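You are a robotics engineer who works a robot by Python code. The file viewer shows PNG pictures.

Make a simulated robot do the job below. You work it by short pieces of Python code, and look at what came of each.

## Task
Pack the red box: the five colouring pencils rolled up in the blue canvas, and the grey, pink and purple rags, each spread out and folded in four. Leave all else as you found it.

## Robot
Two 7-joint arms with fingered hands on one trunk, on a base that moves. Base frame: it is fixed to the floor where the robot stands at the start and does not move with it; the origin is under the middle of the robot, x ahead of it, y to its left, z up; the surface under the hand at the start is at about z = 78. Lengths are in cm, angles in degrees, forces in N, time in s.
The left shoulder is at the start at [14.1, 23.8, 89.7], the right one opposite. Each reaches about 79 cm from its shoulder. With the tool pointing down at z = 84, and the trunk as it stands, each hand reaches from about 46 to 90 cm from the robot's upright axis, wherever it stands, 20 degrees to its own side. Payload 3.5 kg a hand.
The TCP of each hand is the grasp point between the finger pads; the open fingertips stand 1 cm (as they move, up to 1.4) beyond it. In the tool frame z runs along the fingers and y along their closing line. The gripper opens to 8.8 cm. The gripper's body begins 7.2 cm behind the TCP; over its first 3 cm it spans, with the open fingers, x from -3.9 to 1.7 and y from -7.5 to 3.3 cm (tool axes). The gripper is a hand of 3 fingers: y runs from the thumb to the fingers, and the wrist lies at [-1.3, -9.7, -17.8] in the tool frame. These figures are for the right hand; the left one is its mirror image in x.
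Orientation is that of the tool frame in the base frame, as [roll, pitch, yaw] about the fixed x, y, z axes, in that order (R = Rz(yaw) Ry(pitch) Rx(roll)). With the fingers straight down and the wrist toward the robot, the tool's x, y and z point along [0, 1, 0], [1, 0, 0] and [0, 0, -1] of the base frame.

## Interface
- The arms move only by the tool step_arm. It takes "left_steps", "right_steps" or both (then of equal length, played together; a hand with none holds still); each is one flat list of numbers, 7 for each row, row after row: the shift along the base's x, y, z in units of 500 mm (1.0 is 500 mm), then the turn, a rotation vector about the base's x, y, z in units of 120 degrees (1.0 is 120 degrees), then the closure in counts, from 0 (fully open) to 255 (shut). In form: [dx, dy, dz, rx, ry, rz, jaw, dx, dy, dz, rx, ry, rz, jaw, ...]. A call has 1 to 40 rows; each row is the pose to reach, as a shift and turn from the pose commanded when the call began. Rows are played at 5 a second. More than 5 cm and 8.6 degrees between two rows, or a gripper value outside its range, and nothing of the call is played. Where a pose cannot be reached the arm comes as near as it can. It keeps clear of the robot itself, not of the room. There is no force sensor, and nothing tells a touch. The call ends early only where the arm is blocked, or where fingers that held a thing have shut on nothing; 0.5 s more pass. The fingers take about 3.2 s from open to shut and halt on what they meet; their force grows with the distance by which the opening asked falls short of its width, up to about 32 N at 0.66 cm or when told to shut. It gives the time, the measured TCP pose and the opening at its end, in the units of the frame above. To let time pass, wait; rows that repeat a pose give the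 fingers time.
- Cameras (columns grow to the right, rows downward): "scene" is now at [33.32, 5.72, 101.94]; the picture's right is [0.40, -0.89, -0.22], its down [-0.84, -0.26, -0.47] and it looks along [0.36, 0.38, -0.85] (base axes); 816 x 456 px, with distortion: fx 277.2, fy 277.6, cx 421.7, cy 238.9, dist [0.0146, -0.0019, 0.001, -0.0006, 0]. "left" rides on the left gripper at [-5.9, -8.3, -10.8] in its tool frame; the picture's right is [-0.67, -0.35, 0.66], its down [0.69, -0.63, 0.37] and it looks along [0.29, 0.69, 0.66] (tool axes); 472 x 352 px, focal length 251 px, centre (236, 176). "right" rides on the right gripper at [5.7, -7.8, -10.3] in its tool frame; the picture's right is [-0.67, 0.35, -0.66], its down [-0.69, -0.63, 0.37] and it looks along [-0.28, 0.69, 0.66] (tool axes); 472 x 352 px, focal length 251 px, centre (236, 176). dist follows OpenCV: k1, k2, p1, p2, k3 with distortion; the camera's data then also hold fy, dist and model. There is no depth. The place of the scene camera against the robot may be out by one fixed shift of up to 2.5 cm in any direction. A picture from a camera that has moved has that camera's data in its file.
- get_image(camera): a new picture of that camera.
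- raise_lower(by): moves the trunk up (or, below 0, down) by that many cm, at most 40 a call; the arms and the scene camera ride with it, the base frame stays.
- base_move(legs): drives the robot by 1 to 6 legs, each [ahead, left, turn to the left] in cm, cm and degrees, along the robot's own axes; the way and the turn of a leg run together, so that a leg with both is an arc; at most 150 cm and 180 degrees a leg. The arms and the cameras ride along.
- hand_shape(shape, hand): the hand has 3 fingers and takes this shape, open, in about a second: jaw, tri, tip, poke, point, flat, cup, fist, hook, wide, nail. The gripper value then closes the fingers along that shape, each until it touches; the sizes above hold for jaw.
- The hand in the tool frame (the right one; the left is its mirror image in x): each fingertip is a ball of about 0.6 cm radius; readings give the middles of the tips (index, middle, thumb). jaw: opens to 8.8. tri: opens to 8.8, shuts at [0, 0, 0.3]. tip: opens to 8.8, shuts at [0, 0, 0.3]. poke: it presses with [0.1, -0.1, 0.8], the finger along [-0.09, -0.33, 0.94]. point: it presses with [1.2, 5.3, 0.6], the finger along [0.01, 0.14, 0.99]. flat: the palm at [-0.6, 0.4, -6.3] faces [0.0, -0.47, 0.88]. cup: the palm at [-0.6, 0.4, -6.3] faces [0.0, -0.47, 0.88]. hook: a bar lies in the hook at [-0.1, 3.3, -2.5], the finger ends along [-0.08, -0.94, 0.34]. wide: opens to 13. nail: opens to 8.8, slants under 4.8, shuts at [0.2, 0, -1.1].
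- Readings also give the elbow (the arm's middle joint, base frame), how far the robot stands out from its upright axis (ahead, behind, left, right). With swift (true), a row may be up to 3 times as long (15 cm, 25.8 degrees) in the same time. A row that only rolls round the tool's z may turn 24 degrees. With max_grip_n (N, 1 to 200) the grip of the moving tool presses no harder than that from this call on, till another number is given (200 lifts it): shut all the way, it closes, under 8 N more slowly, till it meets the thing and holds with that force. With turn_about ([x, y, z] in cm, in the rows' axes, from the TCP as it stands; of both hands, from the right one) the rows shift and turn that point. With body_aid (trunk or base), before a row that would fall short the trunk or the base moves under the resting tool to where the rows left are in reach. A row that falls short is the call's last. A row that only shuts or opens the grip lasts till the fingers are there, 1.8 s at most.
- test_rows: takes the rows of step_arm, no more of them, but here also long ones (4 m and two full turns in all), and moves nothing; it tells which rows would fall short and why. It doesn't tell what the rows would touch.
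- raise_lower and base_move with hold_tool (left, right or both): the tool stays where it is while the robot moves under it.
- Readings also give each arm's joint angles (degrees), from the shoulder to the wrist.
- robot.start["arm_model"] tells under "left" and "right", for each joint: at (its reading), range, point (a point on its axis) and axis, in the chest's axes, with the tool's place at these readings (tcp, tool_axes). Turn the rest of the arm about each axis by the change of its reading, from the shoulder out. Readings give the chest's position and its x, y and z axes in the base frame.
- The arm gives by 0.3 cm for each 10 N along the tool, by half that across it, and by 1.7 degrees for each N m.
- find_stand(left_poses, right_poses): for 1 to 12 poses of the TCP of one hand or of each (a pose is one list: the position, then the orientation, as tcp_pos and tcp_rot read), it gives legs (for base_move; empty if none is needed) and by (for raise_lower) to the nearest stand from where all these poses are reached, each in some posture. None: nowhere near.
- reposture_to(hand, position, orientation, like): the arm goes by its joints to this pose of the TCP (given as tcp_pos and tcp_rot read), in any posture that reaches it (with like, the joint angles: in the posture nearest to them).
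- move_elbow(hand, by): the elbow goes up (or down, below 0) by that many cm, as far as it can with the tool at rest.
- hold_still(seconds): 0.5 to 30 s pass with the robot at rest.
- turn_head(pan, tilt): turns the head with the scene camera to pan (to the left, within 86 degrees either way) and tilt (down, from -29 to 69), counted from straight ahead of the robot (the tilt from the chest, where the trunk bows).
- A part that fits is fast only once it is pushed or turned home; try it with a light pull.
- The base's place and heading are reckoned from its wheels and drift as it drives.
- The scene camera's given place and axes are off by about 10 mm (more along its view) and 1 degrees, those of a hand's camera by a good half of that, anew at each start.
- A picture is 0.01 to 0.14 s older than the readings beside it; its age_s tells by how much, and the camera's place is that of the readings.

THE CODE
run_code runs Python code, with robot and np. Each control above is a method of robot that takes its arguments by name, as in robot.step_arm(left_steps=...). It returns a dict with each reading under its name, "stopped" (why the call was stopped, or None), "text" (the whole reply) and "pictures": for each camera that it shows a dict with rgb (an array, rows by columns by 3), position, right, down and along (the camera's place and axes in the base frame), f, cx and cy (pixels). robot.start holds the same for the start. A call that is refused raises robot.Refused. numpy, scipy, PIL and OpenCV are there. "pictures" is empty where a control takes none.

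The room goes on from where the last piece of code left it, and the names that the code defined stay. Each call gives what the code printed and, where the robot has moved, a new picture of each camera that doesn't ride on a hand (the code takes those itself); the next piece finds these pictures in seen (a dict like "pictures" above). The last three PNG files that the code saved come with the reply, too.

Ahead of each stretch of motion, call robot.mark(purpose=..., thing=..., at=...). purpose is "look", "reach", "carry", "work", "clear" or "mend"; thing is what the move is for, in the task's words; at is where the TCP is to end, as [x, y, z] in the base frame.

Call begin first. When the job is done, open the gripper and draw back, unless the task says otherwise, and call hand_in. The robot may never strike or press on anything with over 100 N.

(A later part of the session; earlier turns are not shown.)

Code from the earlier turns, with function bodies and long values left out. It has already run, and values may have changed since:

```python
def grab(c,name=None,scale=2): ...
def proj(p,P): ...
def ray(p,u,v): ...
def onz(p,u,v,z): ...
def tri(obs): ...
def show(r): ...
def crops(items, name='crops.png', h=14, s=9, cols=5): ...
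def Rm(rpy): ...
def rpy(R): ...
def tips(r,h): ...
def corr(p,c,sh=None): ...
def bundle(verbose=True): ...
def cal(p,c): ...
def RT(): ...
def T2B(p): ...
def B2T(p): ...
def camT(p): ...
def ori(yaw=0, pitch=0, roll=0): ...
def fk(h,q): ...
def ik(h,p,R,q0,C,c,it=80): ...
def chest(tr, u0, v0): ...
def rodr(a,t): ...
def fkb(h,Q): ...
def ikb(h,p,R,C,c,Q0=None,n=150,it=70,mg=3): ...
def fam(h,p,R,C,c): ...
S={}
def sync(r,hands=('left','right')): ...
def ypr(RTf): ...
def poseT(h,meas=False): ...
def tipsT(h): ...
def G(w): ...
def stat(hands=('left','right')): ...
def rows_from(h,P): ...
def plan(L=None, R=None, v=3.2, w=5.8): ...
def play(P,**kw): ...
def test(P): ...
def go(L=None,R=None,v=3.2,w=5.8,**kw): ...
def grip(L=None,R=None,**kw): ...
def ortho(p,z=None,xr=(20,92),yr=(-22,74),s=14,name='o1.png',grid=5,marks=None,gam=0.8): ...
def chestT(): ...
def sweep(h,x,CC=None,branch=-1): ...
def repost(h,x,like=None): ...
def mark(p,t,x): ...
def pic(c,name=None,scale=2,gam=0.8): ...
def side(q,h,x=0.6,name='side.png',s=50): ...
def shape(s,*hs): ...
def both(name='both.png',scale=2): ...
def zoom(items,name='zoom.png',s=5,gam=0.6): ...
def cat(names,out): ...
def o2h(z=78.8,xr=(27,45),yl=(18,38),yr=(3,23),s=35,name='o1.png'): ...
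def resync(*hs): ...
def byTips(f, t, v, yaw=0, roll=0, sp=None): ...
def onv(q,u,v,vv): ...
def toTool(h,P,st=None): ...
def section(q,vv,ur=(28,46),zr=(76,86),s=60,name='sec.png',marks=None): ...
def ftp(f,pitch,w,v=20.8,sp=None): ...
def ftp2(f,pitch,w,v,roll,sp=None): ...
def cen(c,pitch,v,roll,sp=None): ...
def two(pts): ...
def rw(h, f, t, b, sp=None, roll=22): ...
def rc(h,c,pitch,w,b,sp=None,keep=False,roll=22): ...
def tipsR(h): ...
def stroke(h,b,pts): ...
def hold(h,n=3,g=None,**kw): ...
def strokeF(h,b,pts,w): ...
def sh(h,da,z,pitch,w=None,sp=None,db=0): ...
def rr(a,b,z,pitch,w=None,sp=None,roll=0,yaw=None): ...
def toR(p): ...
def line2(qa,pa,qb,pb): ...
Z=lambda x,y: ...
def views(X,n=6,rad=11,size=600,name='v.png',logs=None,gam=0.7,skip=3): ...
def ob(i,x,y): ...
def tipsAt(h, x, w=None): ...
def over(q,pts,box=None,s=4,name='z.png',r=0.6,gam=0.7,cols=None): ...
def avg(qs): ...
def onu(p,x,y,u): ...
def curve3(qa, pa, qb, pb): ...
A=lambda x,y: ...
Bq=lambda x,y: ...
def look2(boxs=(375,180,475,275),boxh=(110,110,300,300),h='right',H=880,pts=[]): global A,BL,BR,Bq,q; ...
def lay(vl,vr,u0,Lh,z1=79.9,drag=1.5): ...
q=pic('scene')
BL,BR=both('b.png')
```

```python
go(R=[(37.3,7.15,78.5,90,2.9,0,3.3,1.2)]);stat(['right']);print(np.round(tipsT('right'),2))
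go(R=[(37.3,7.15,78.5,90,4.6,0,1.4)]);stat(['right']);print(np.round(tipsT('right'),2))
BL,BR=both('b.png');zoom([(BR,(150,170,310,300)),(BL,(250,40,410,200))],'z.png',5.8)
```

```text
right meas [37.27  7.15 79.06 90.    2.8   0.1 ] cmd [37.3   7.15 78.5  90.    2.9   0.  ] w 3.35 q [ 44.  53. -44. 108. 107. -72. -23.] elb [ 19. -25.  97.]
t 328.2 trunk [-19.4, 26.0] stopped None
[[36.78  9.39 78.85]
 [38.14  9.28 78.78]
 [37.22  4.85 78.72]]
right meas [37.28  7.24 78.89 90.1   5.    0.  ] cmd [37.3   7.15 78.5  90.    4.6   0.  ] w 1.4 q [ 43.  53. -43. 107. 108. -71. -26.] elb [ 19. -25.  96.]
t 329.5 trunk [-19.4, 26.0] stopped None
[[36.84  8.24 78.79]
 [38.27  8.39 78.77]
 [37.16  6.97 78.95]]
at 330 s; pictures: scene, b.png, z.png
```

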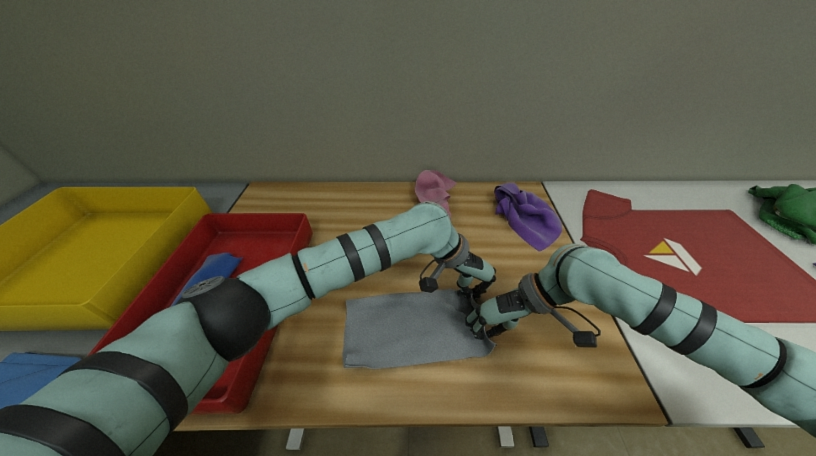

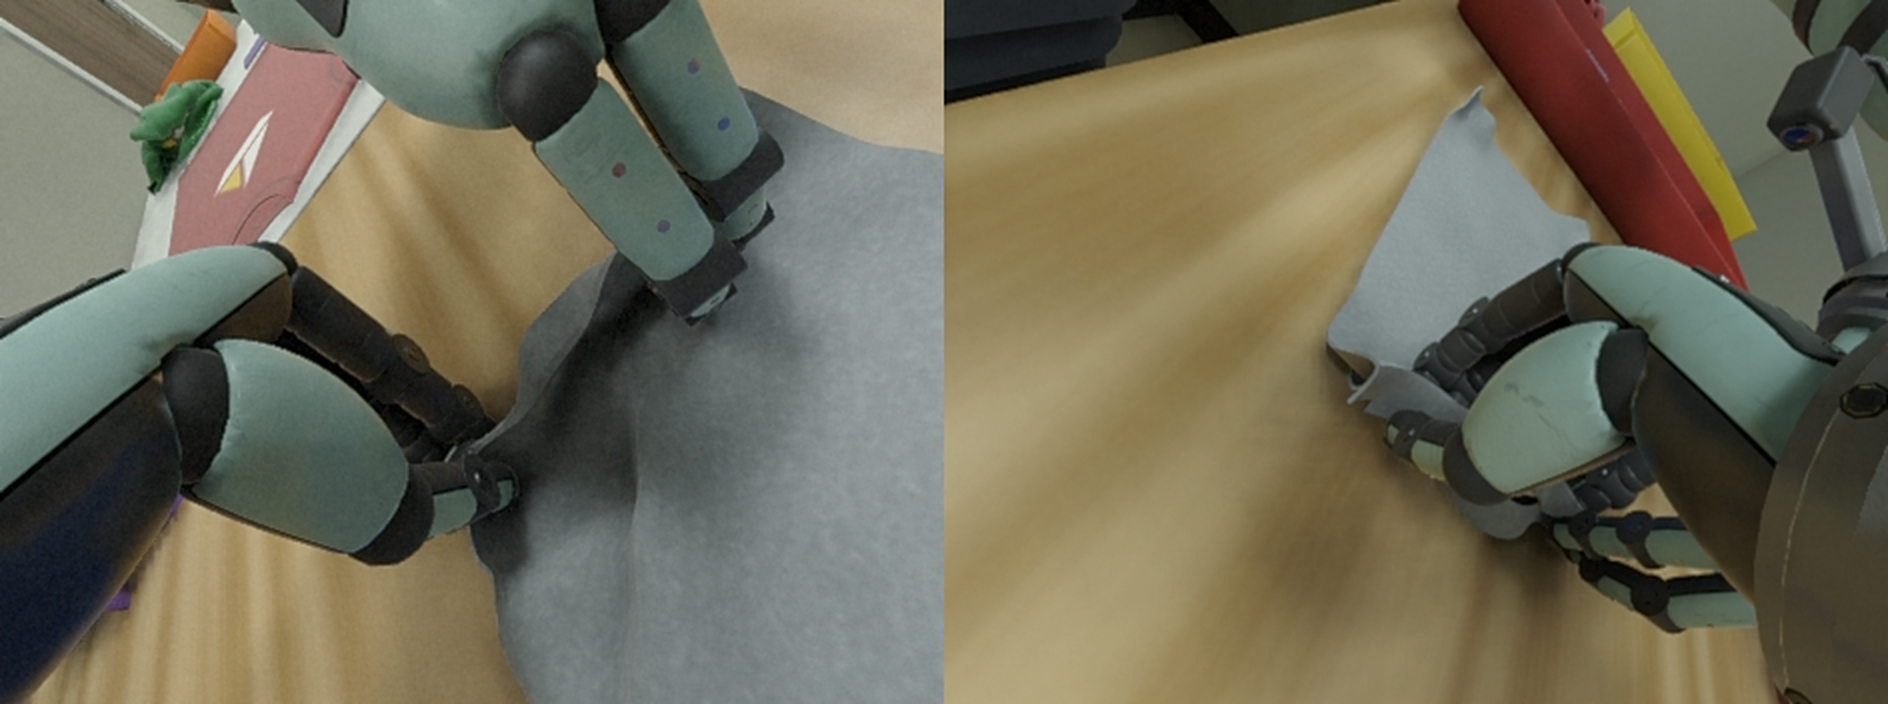

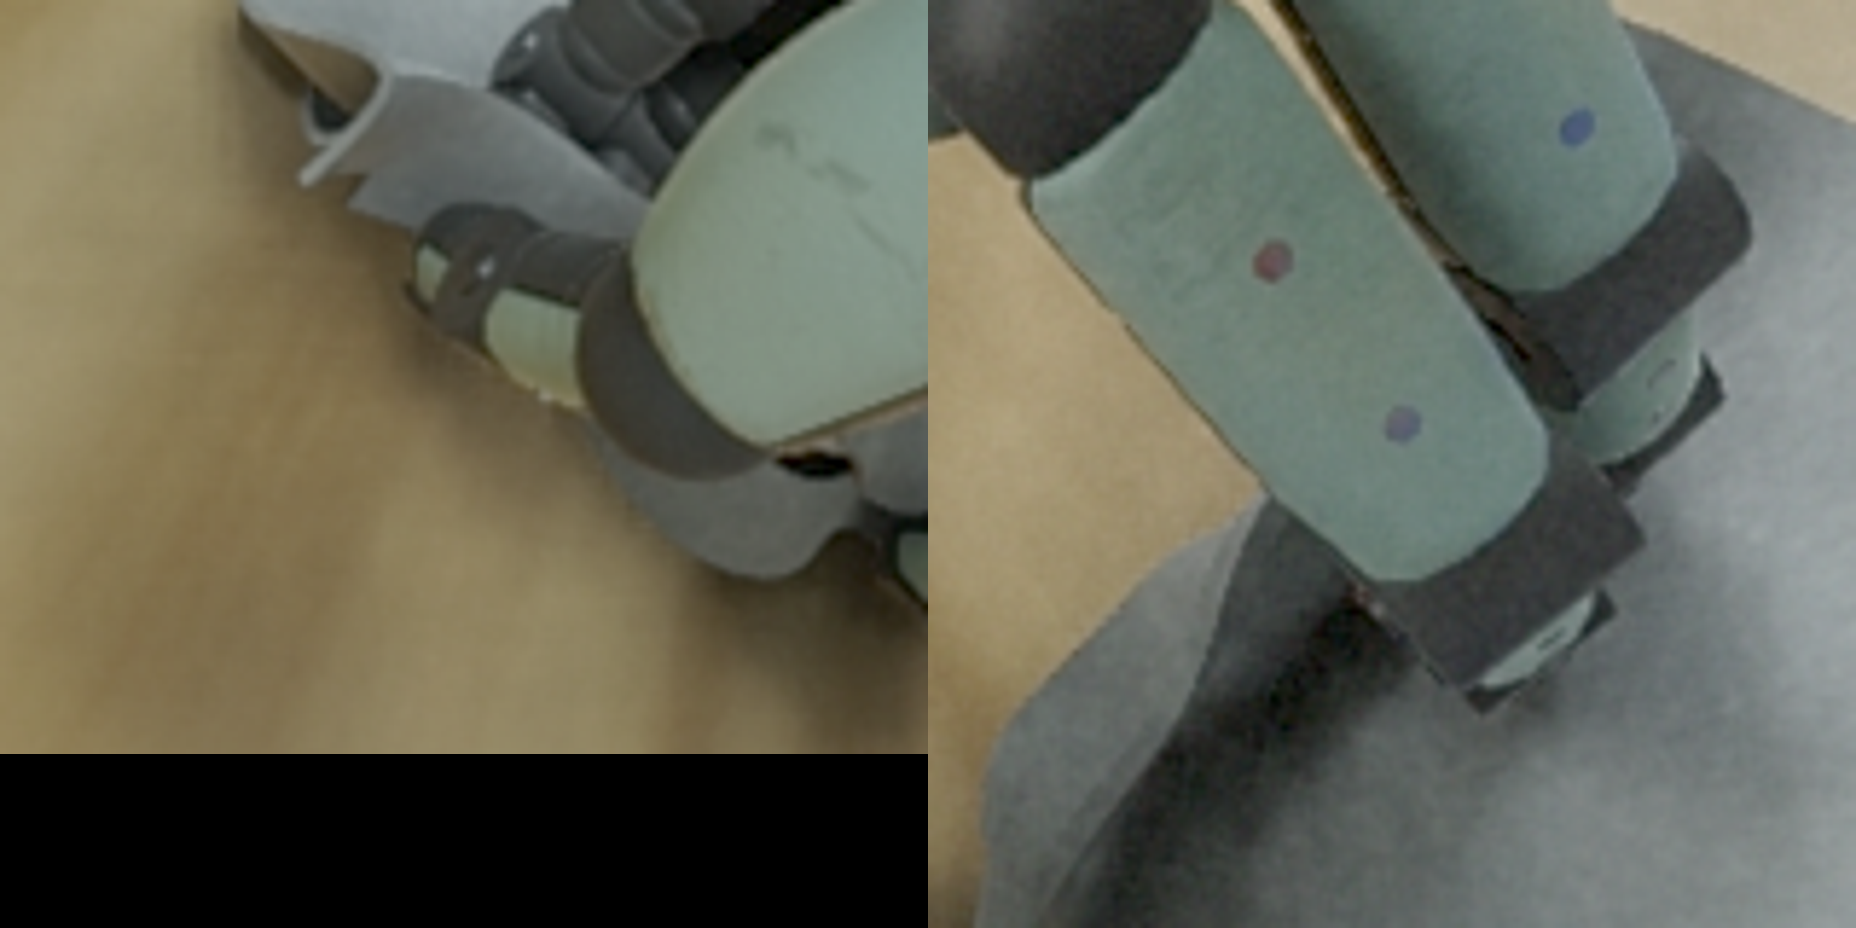

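```python
grip(R=0,max_grip_n=20);print(S['right_fingertips'])
mark('work','grey rag',(36,29,80.6))
go([(45.4,8.7,81.2,-90,0,0,None,1.5),(45.3,12,85.5,-90,4,0,None,2.2)],[(37.0,7.8,81,90,3,0,None,1.5),(36.6,11.2,85.5,90,-4,0,None,2.2)]);stat()
BL,BR=both('b.png');q=pic('scene');ortho(q,z=78.5,xr=(26,56),yr=(0,42),s=30,name='o1.png',grid=2)
```

```text
[[0.39, 0.87, 0.16], [-0.87, 0.93, 0.19], [0.03, -0.42, 0.06]]
left meas [ 45.3   12.09  85.46 -89.81   4.     0.2 ] cmd [ 45.3  12.   85.5 -90.    4.    0. ] w 0.0 q [ 74.  25. -56.  80. 105. -71. -13.] elb [ 30.  47. 101.]
right meas [36.62 11.18 85.55 90.   -3.7   0.  ] cmd [36.6 11.2 85.5 90.  -4.   0. ] w 0.7 q [ 58.  52. -49. 115. 107. -81.  -1.] elb [ 24. -22. 101.]
t 332.0 trunk [-19.4, 26.0] stopped None
at 332 s; pictures: scene, b.png, o1.png
```

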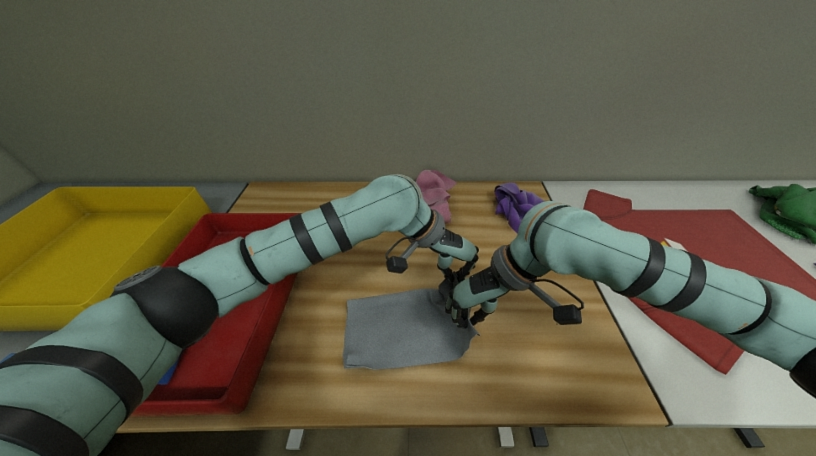

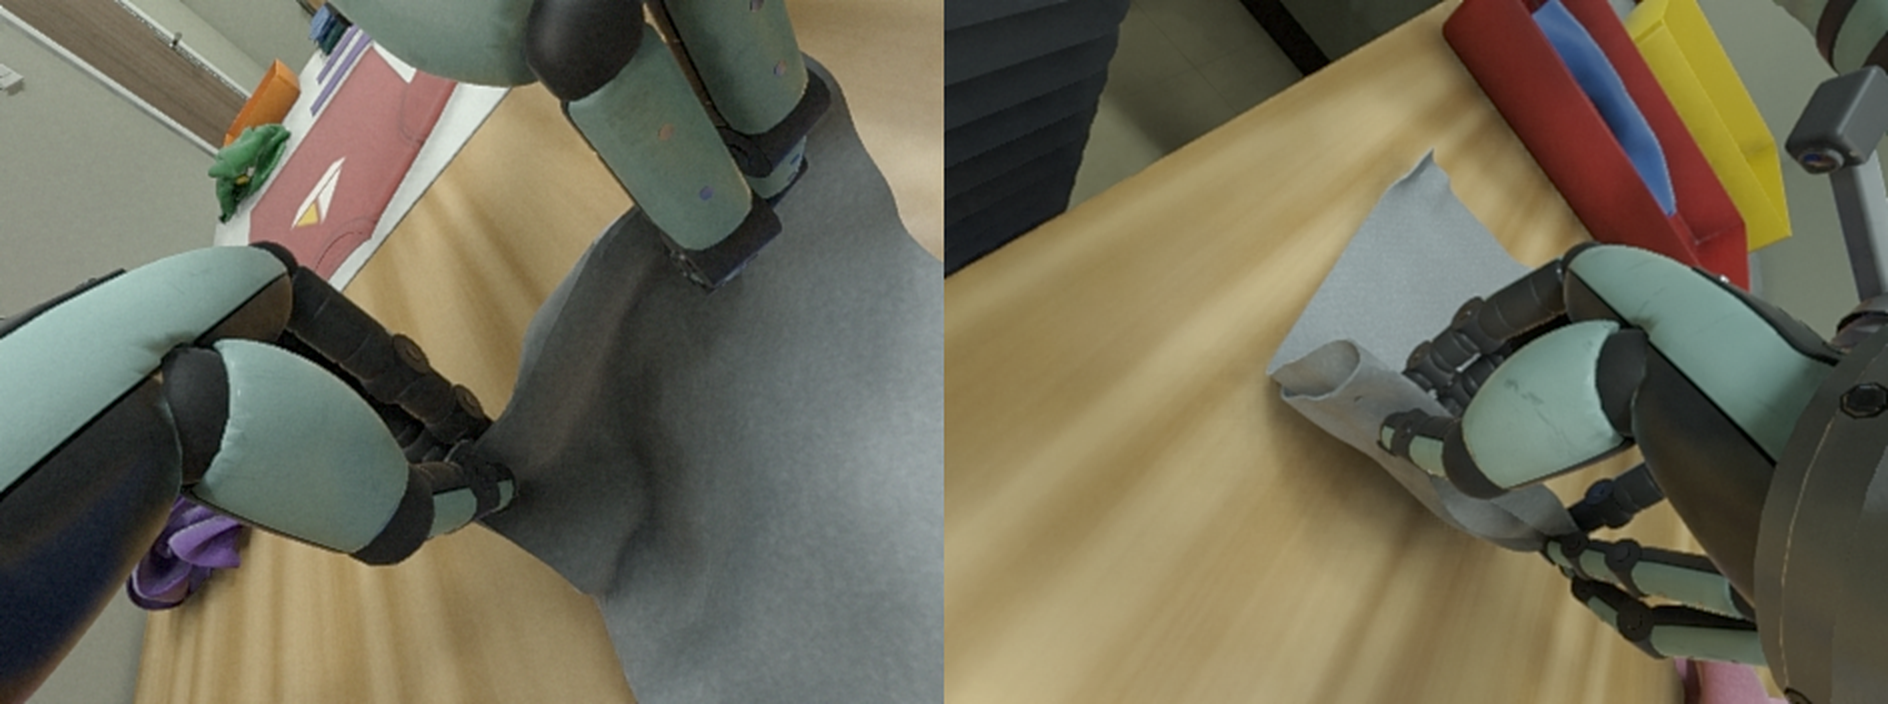

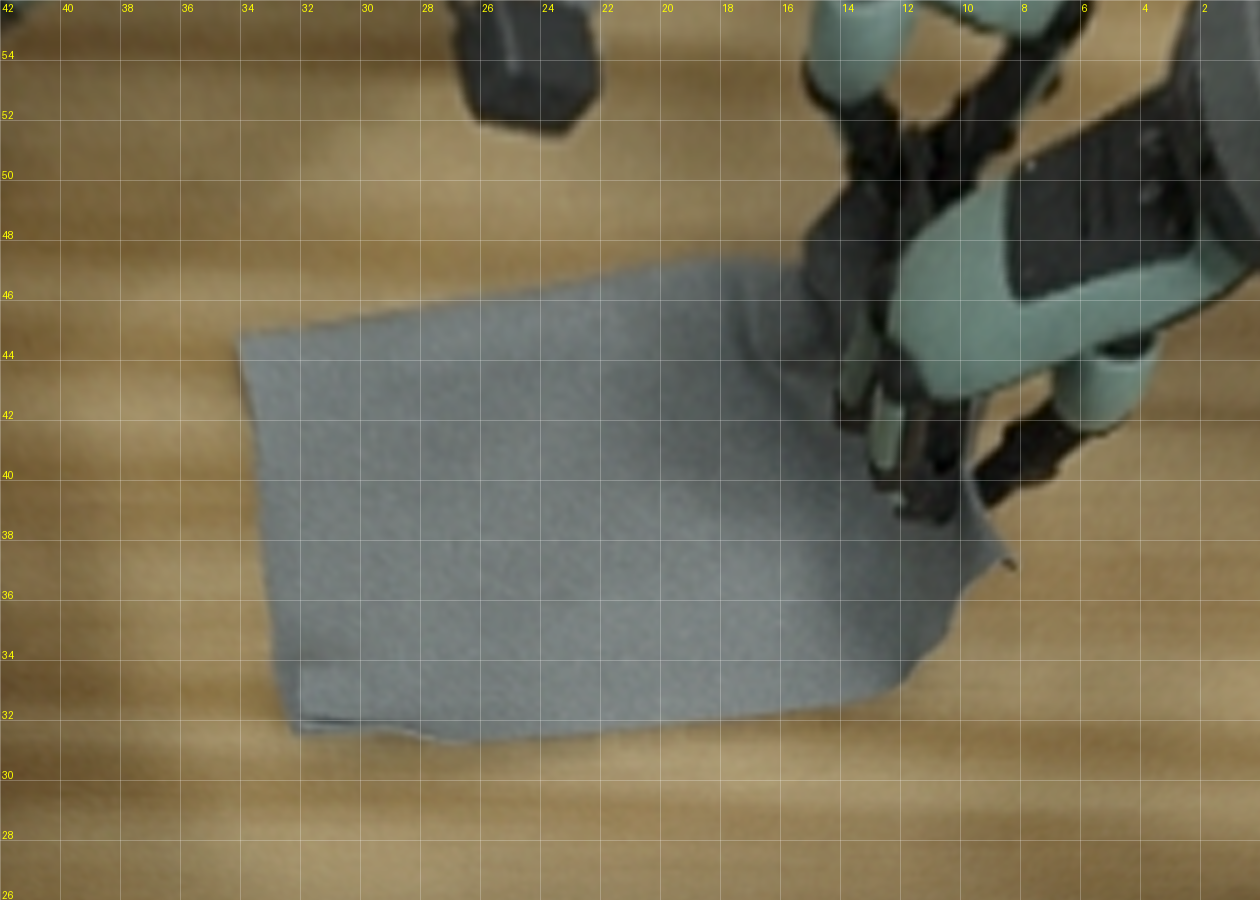

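```python
Lw=[(44.6,19,88.3,-88,10,0,None,2.4),(43.8,26,85.6,-85,16,0,None,2.4),(43.4,29.6,81.6,-83,19,0,None,2)]
Rw=[(36.0,18.0,88.3,92,-10,0,None,2.4),(35.2,24.8,85.6,95,-17,0,None,2.4),(34.8,28.4,81.6,97,-22,0,None,2)]
P=plan(Lw,Rw);t=test(P);print(len(P['left']),t)
if t.startswith('every'):
    play(P);stat()
    BL,BR=both('b.png');q=pic('scene');ortho(q,z=78.7,xr=(26,56),yr=(8,44),s=30,name='o1.png',grid=2)
```

```text
9 every row is in reach
left fingertips at the last pose, as now bent (base frame): [[35.9, 37.9, 81.3], [37.1, 38.4, 81.2], [35.9, 39.1, 81.0]]
right fingertips at the last pose, as now bent (base frame): [[27.3, 35.5, 81.1], [28.7, 35.9, 81.1], [28.1, 34.5, 81.8]]
left meas [ 43.4   29.64  81.6  -83.13  19.1   -0.21] cmd [ 43.4  29.6  81.6 -83.   19.   -0. ] w 0.0 q [ 45.  48. -39.  96. 118. -63. -38.] elb [20. 62. 96.]
right meas [ 34.8   28.43  81.7   96.66 -21.9   -0.11] cmd [ 34.8  28.4  81.6  97.  -22.   -0. ] w 0.47 q [ 80.  16. -69.  89. 100. -92.  16.] elb [ 31.  -2. 102.]
t 335.0 trunk [-19.4, 26.0] stopped None
at 335 s; pictures: scene, b.png, o1.png
```

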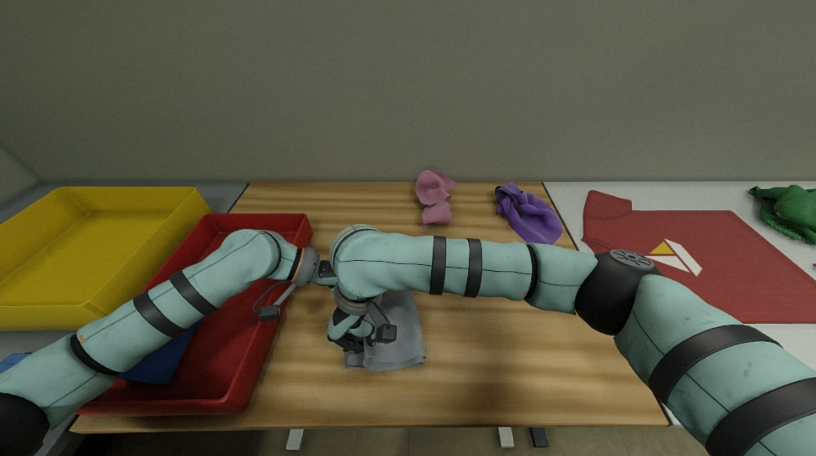

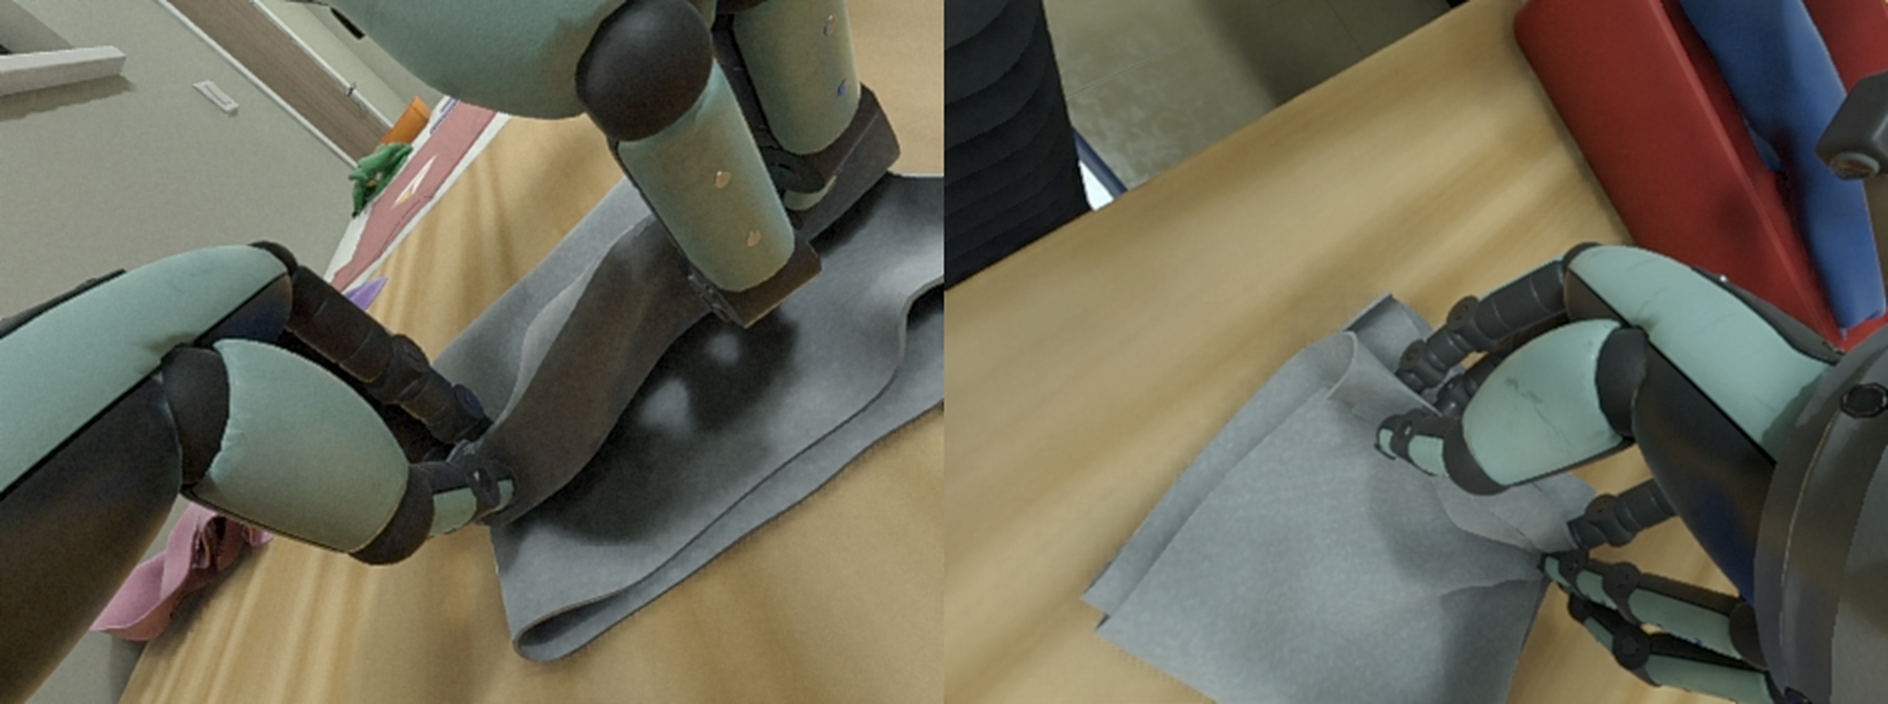

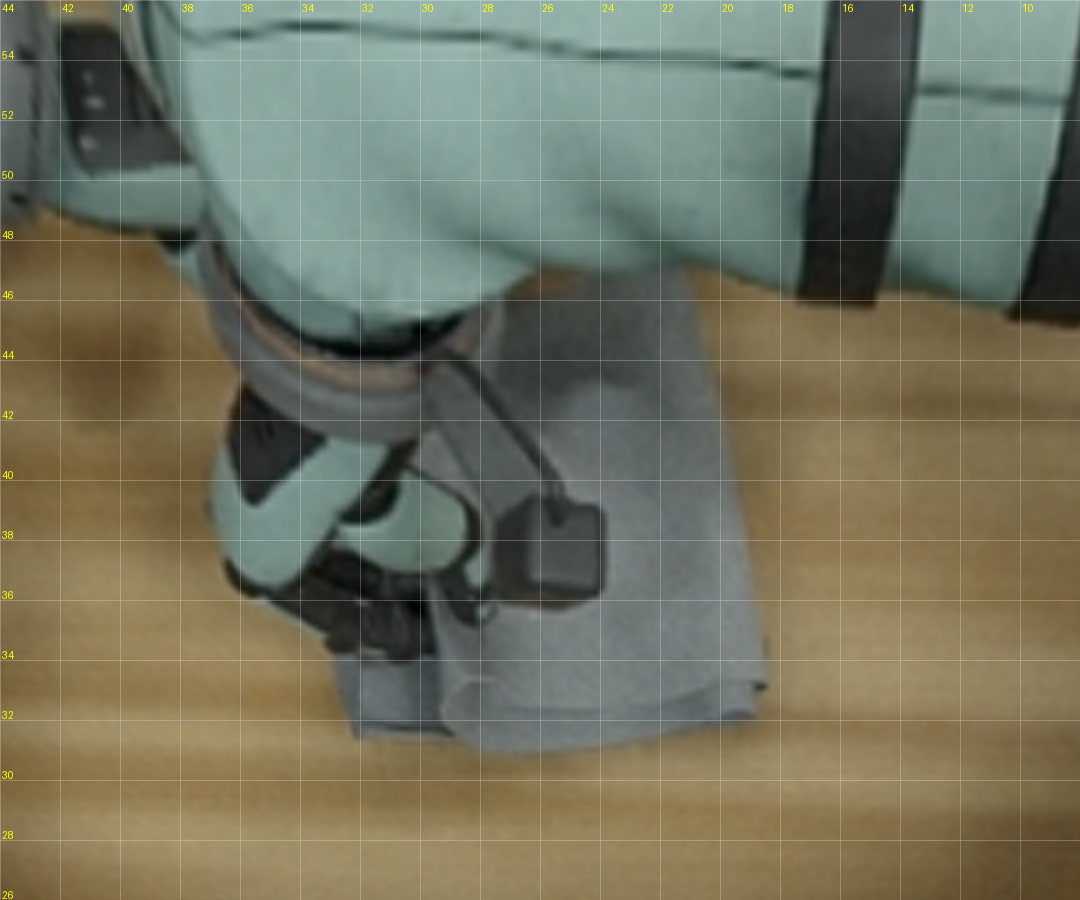

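```python
go([(43.4,30.0,80.5,-83,19,0,None,1.2)],[(34.8,28.7,80.6,97,-22,0,None,1.2)])
mark('clear','grey rag',(29,26,84))
Lw=[(43.5,30.2,80.9,-83,18,0,2.4,1.2),(47.3,31.0,81.4,-83,14,0,2.8,1.5),(48,29,85,-83,5,0,3.6,2.5)]
Rw=[(34.7,28.8,81.0,97,-20,0,2.4,1.2),(30.3,28.6,81.5,97,-15,0,2.8,1.5),(29.5,22,85,88,-5,0,3,3)]
P=plan(Lw,Rw);t=test(P);print(len(P['left']),t)
if t.startswith('every'):
    play(P);stat()
    BL,BR=both('b.png');q=pic('scene');ortho(q,z=78.7,xr=(26,56),yr=(8,44),s=30,name='o1.png',grid=2)
```

```text
10 every row is in reach
left fingertips at the last pose, as now bent (base frame): [[40.5, 38.3, 84.7], [41.7, 38.8, 84.6], [40.5, 39.6, 84.7]]
right fingertips at the last pose, as now bent (base frame): [[23.4, 28.2, 84.7], [25.0, 28.4, 84.7], [24.0, 27.0, 84.9]]
left meas [ 48.04  29.08  84.98 -82.8    5.3    0.  ] cmd [ 48.  29.  85. -83.   5.  -0.] w 3.51 q [ 62.  47. -47.  88. 115. -73. -22.] elb [ 26.  59. 101.]
right meas [29.48 21.97 85.11 88.08 -4.9  -0.2 ] cmd [29.5 22.  85.  88.  -5.   0. ] w 3.08 q [ 67.  37. -62. 122.  90. -81.  27.] elb [ 28. -15. 100.]
t 338.5 trunk [-19.4, 26.0] stopped None
at 338 s; pictures: scene, b.png, o1.png
```

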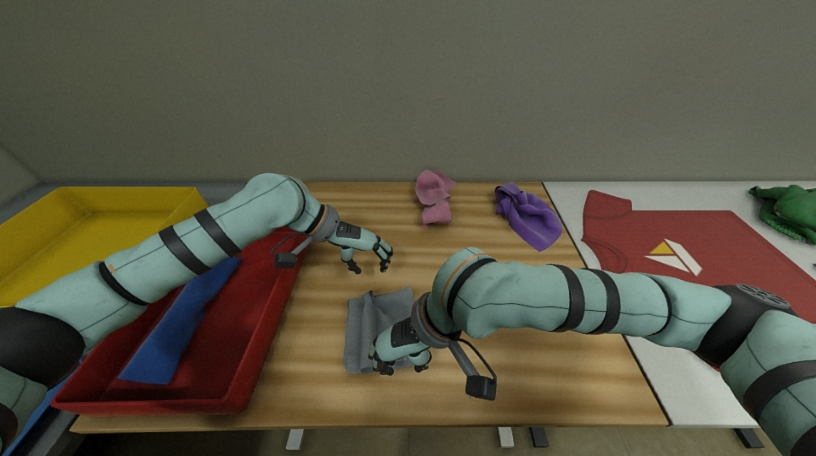

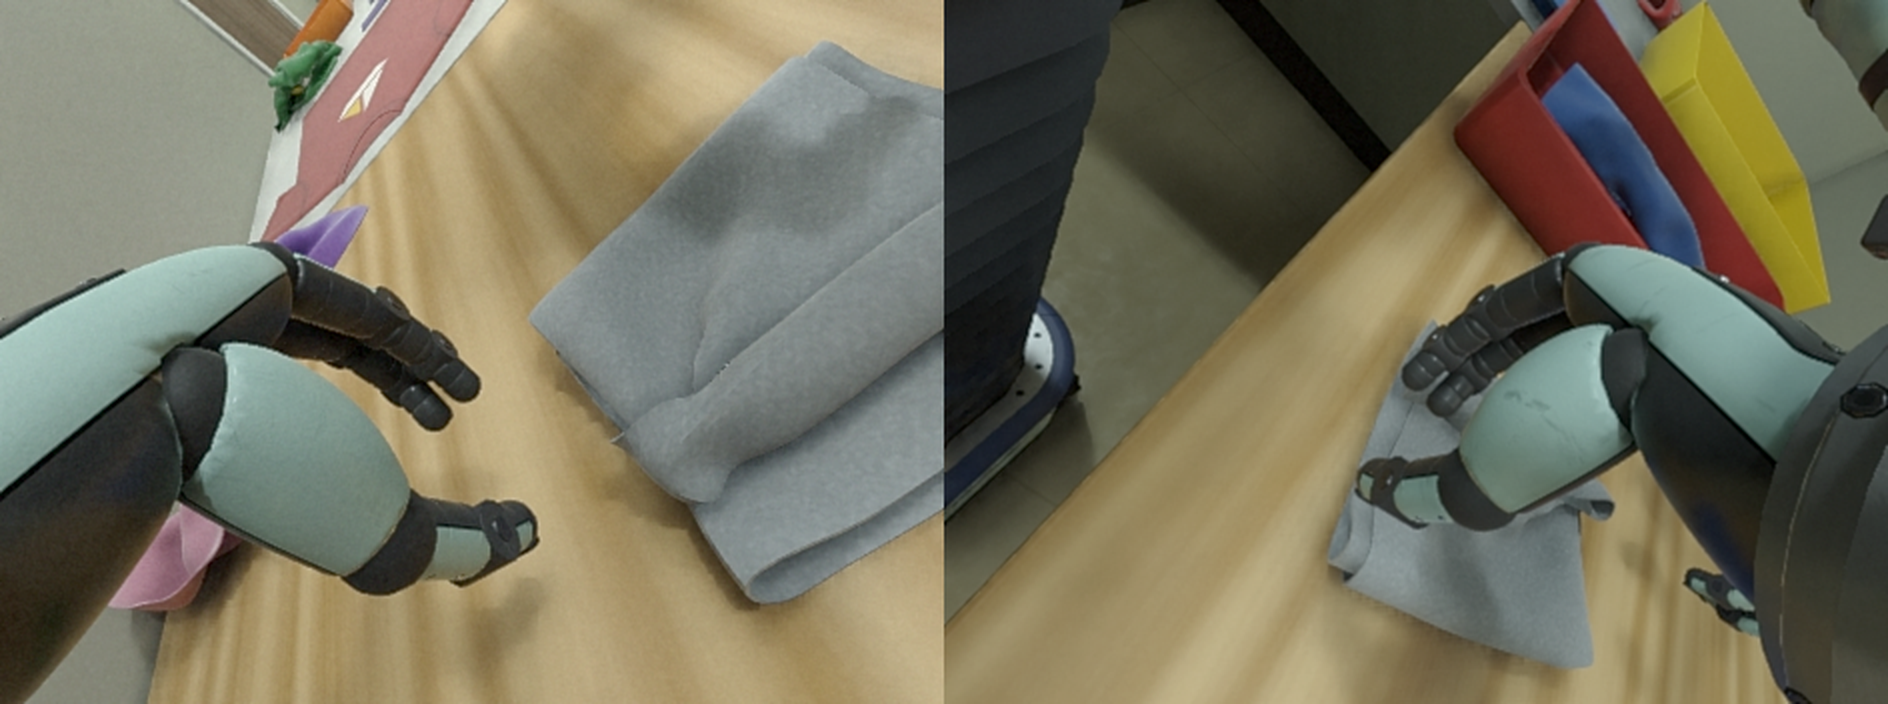

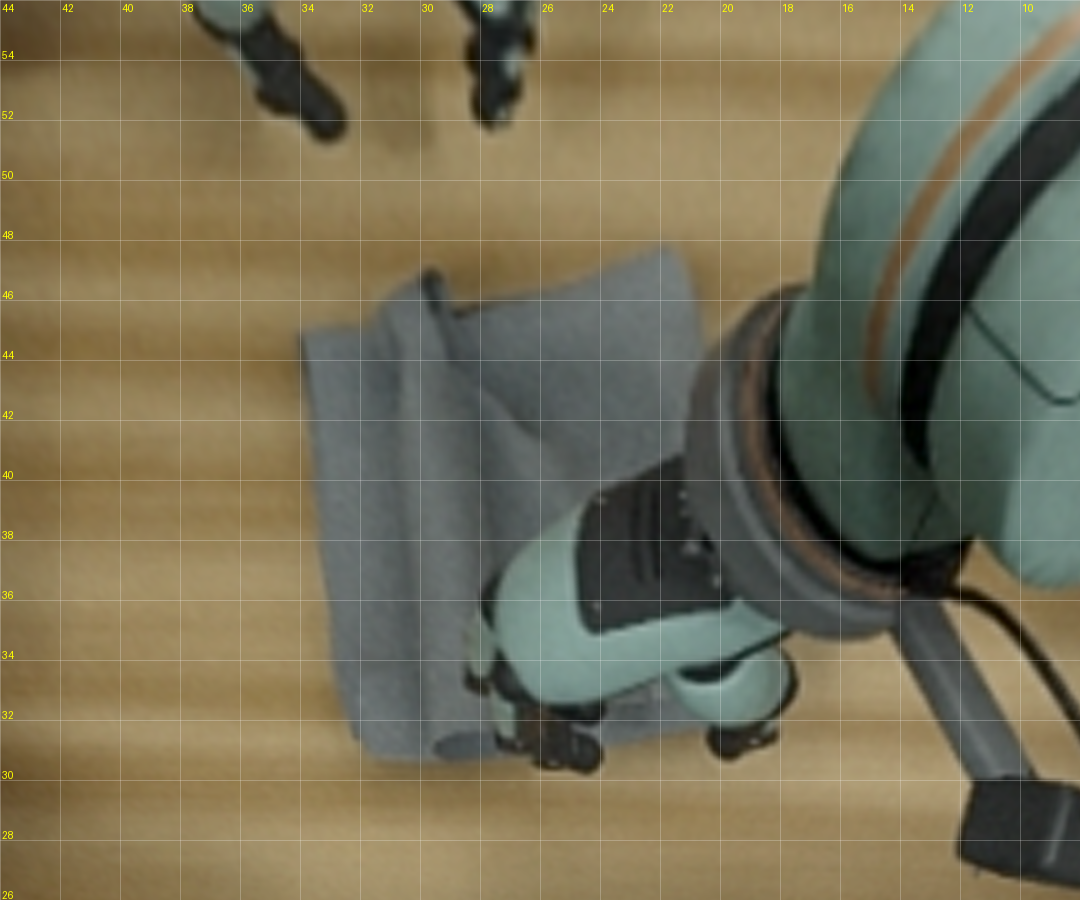

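```python
Lw=[(43,26,85.5,-83,0,0,3.6),(39.5,24.5,84.5,-83,-3,0,3.6)]
Rw=[(33,10,87,62,0,0,3,3.6),(42,-2,89,30,5,10,3.5,3.6)]
P=plan(Lw,Rw);t=test(P);print(len(P['left']),t)
if t.startswith('every'):
    mark('reach','grey rag',(39.5,22,79));play(P);stat()
    BL,BR=both('b.png');q=pic('scene');zoom([(q,(325,265,445,385))],'z.png',8);ortho(BL,z=79.3,xr=(28,50),yr=(15,37),s=40,name='o1.png',grid=2)
```

```text
11 every row is in reach
left fingertips at the last pose, as now bent (base frame): [[33.8, 29.9, 84.1], [35.1, 30.3, 84.1], [32.7, 34.6, 84.4]]
right fingertips at the last pose, as now bent (base frame): [[42.7, 8.6, 89.0], [43.6, 7.6, 88.8], [39.9, 5.5, 88.7]]
left meas [ 39.52  24.55  84.48 -82.91  -2.9   -0.2 ] cmd [ 39.5  24.5  84.5 -83.   -3.    0. ] w 3.51 q [ 65.  48. -56. 108. 101. -73.   3.] elb [ 26.  59. 102.]
right meas [41.95 -2.03 89.08 30.09  5.22  9.94] cmd [42. -2. 89. 30.  5. 10.] w 3.35 q [ 41.  77. -34. 122.  86. -56.  42.] elb [ 14. -32. 106.]
t 341.8 trunk [-19.4, 26.0] stopped None
at 342 s; pictures: scene, b.png, z.png, o1.png
```

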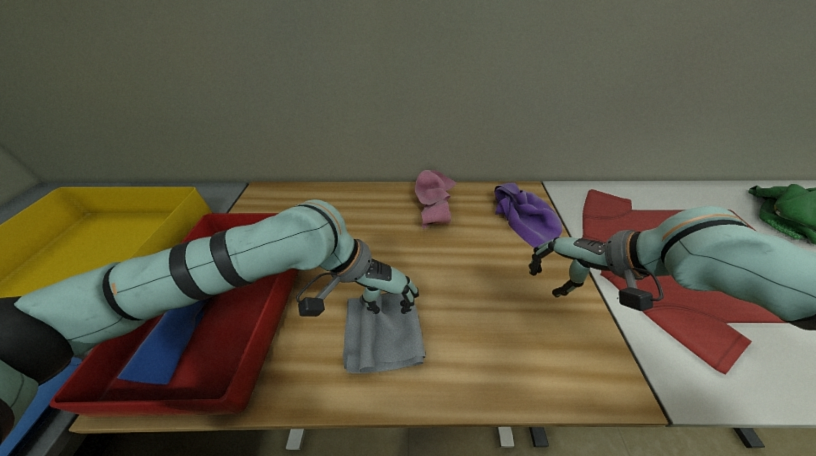

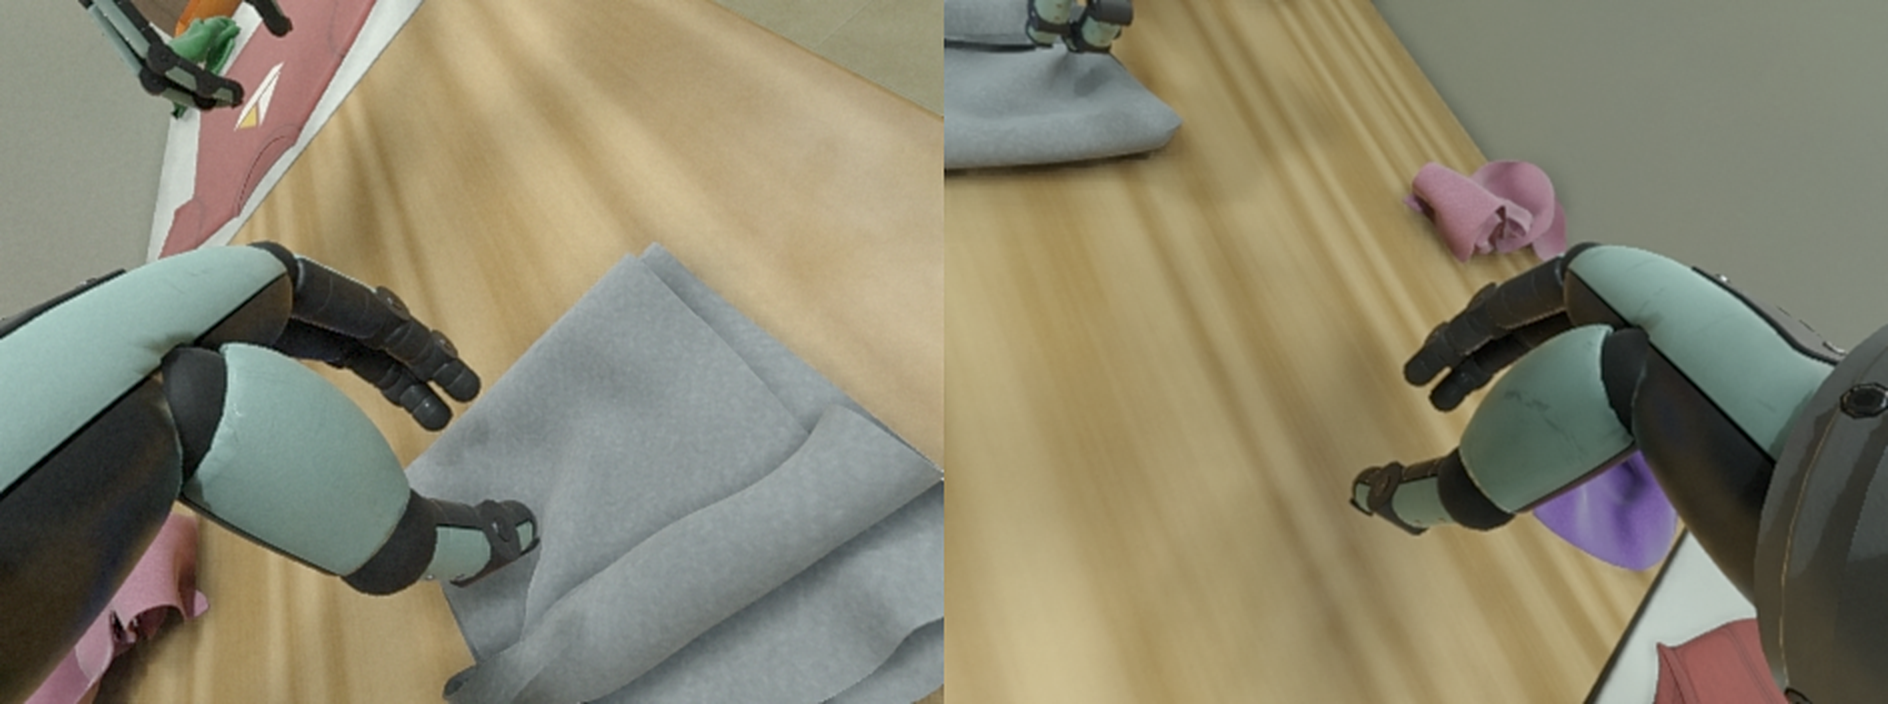

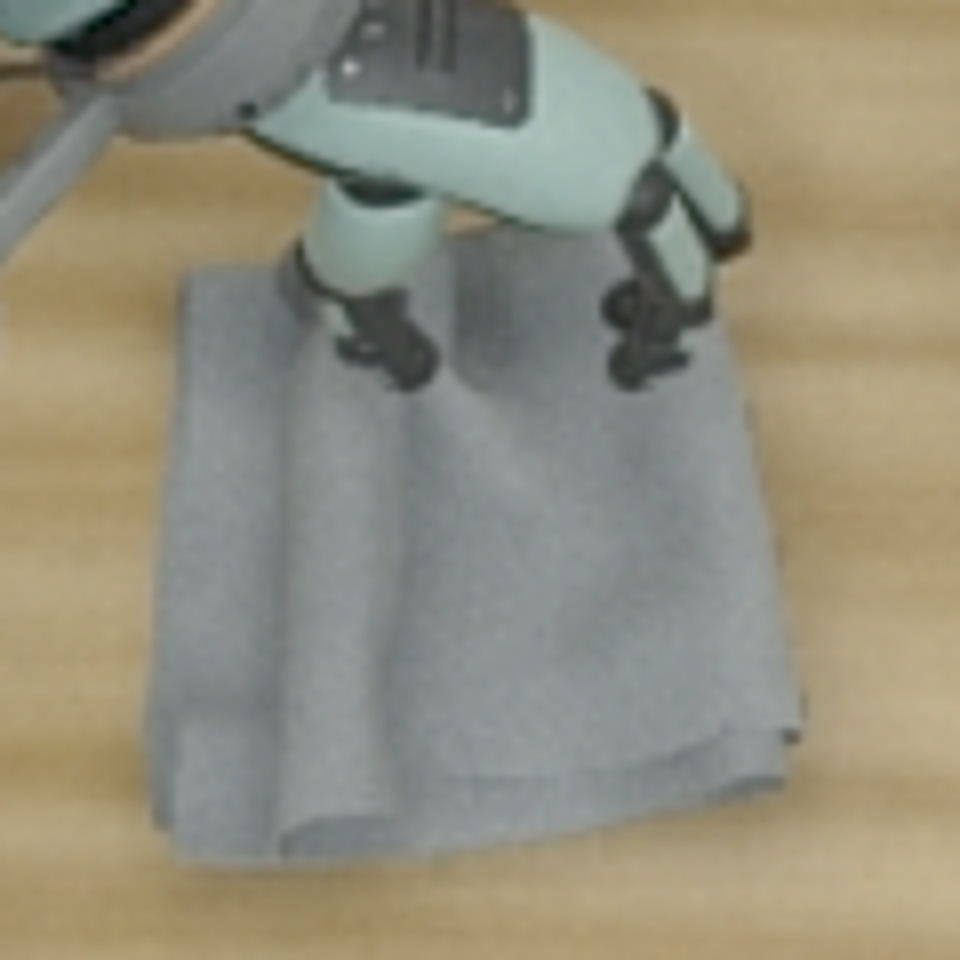

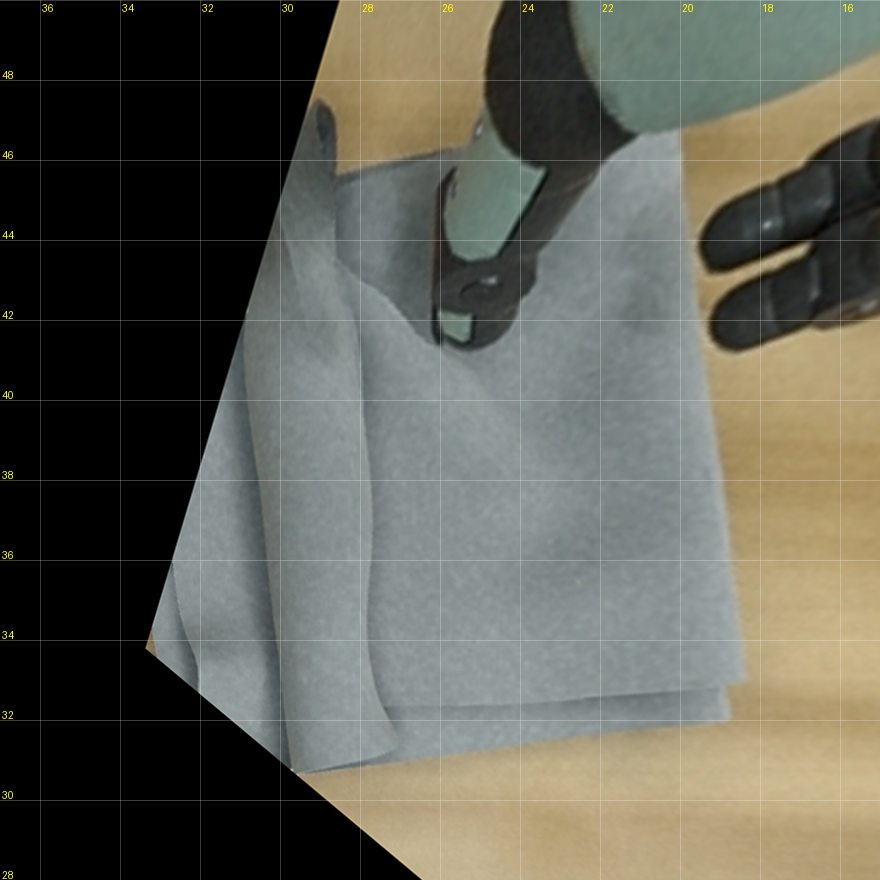

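```python
go([(39.7,21.0,81.6,-82,-5,0,2.8,2),(39.7,20.75,78.7,-82,-5,0,2.8,1.2)]);stat(['left']);print(np.round(tipsT('left'),2))
B0=pic('left')
go([(39.7,20.75,78.7,-82,-8,0,1.2)]);print(np.round(tipsT('left'),2));B1=pic('left');R1=pic('right')
grip(L=0,max_grip_n=20);stat(['left']);print(S['left_fingertips'])
BL,BR=both('b.png');q=pic('scene');zoom([(q,(325,265,445,385))],'z.png',8)
```

```text
left meas [ 39.66  20.7   79.11 -82.01  -4.5   -0.1 ] cmd [ 39.7   20.75  78.7  -82.    -5.     0.  ] w 2.81 q [ 64.  38. -61. 100.  92. -70.   4.] elb [27. 55. 98.]
t 343.3 trunk [-19.4, 26.0] stopped None
[[39.4  18.87 78.66]
 [40.81 18.97 78.67]
 [39.38 22.8  79.05]]
[[39.3  19.6  78.72]
 [40.63 19.73 78.68]
 [39.55 21.09 79.18]]
left meas [ 39.64  20.63  79.06 -81.89  -7.6    0.1 ] cmd [ 39.7   20.75  78.7  -82.    -8.     0.  ] w 1.05 q [ 66.  37. -63.  99.  92. -73.   7.] elb [27. 54. 99.]
t 345.1 trunk [-19.4, 26.0] stopped None
[[-0.32, 1.02, 0.11], [0.87, 0.93, 0.21], [-0.2, -0.44, -0.01]]
at 345 s; pictures: scene, b.png, z.png
```

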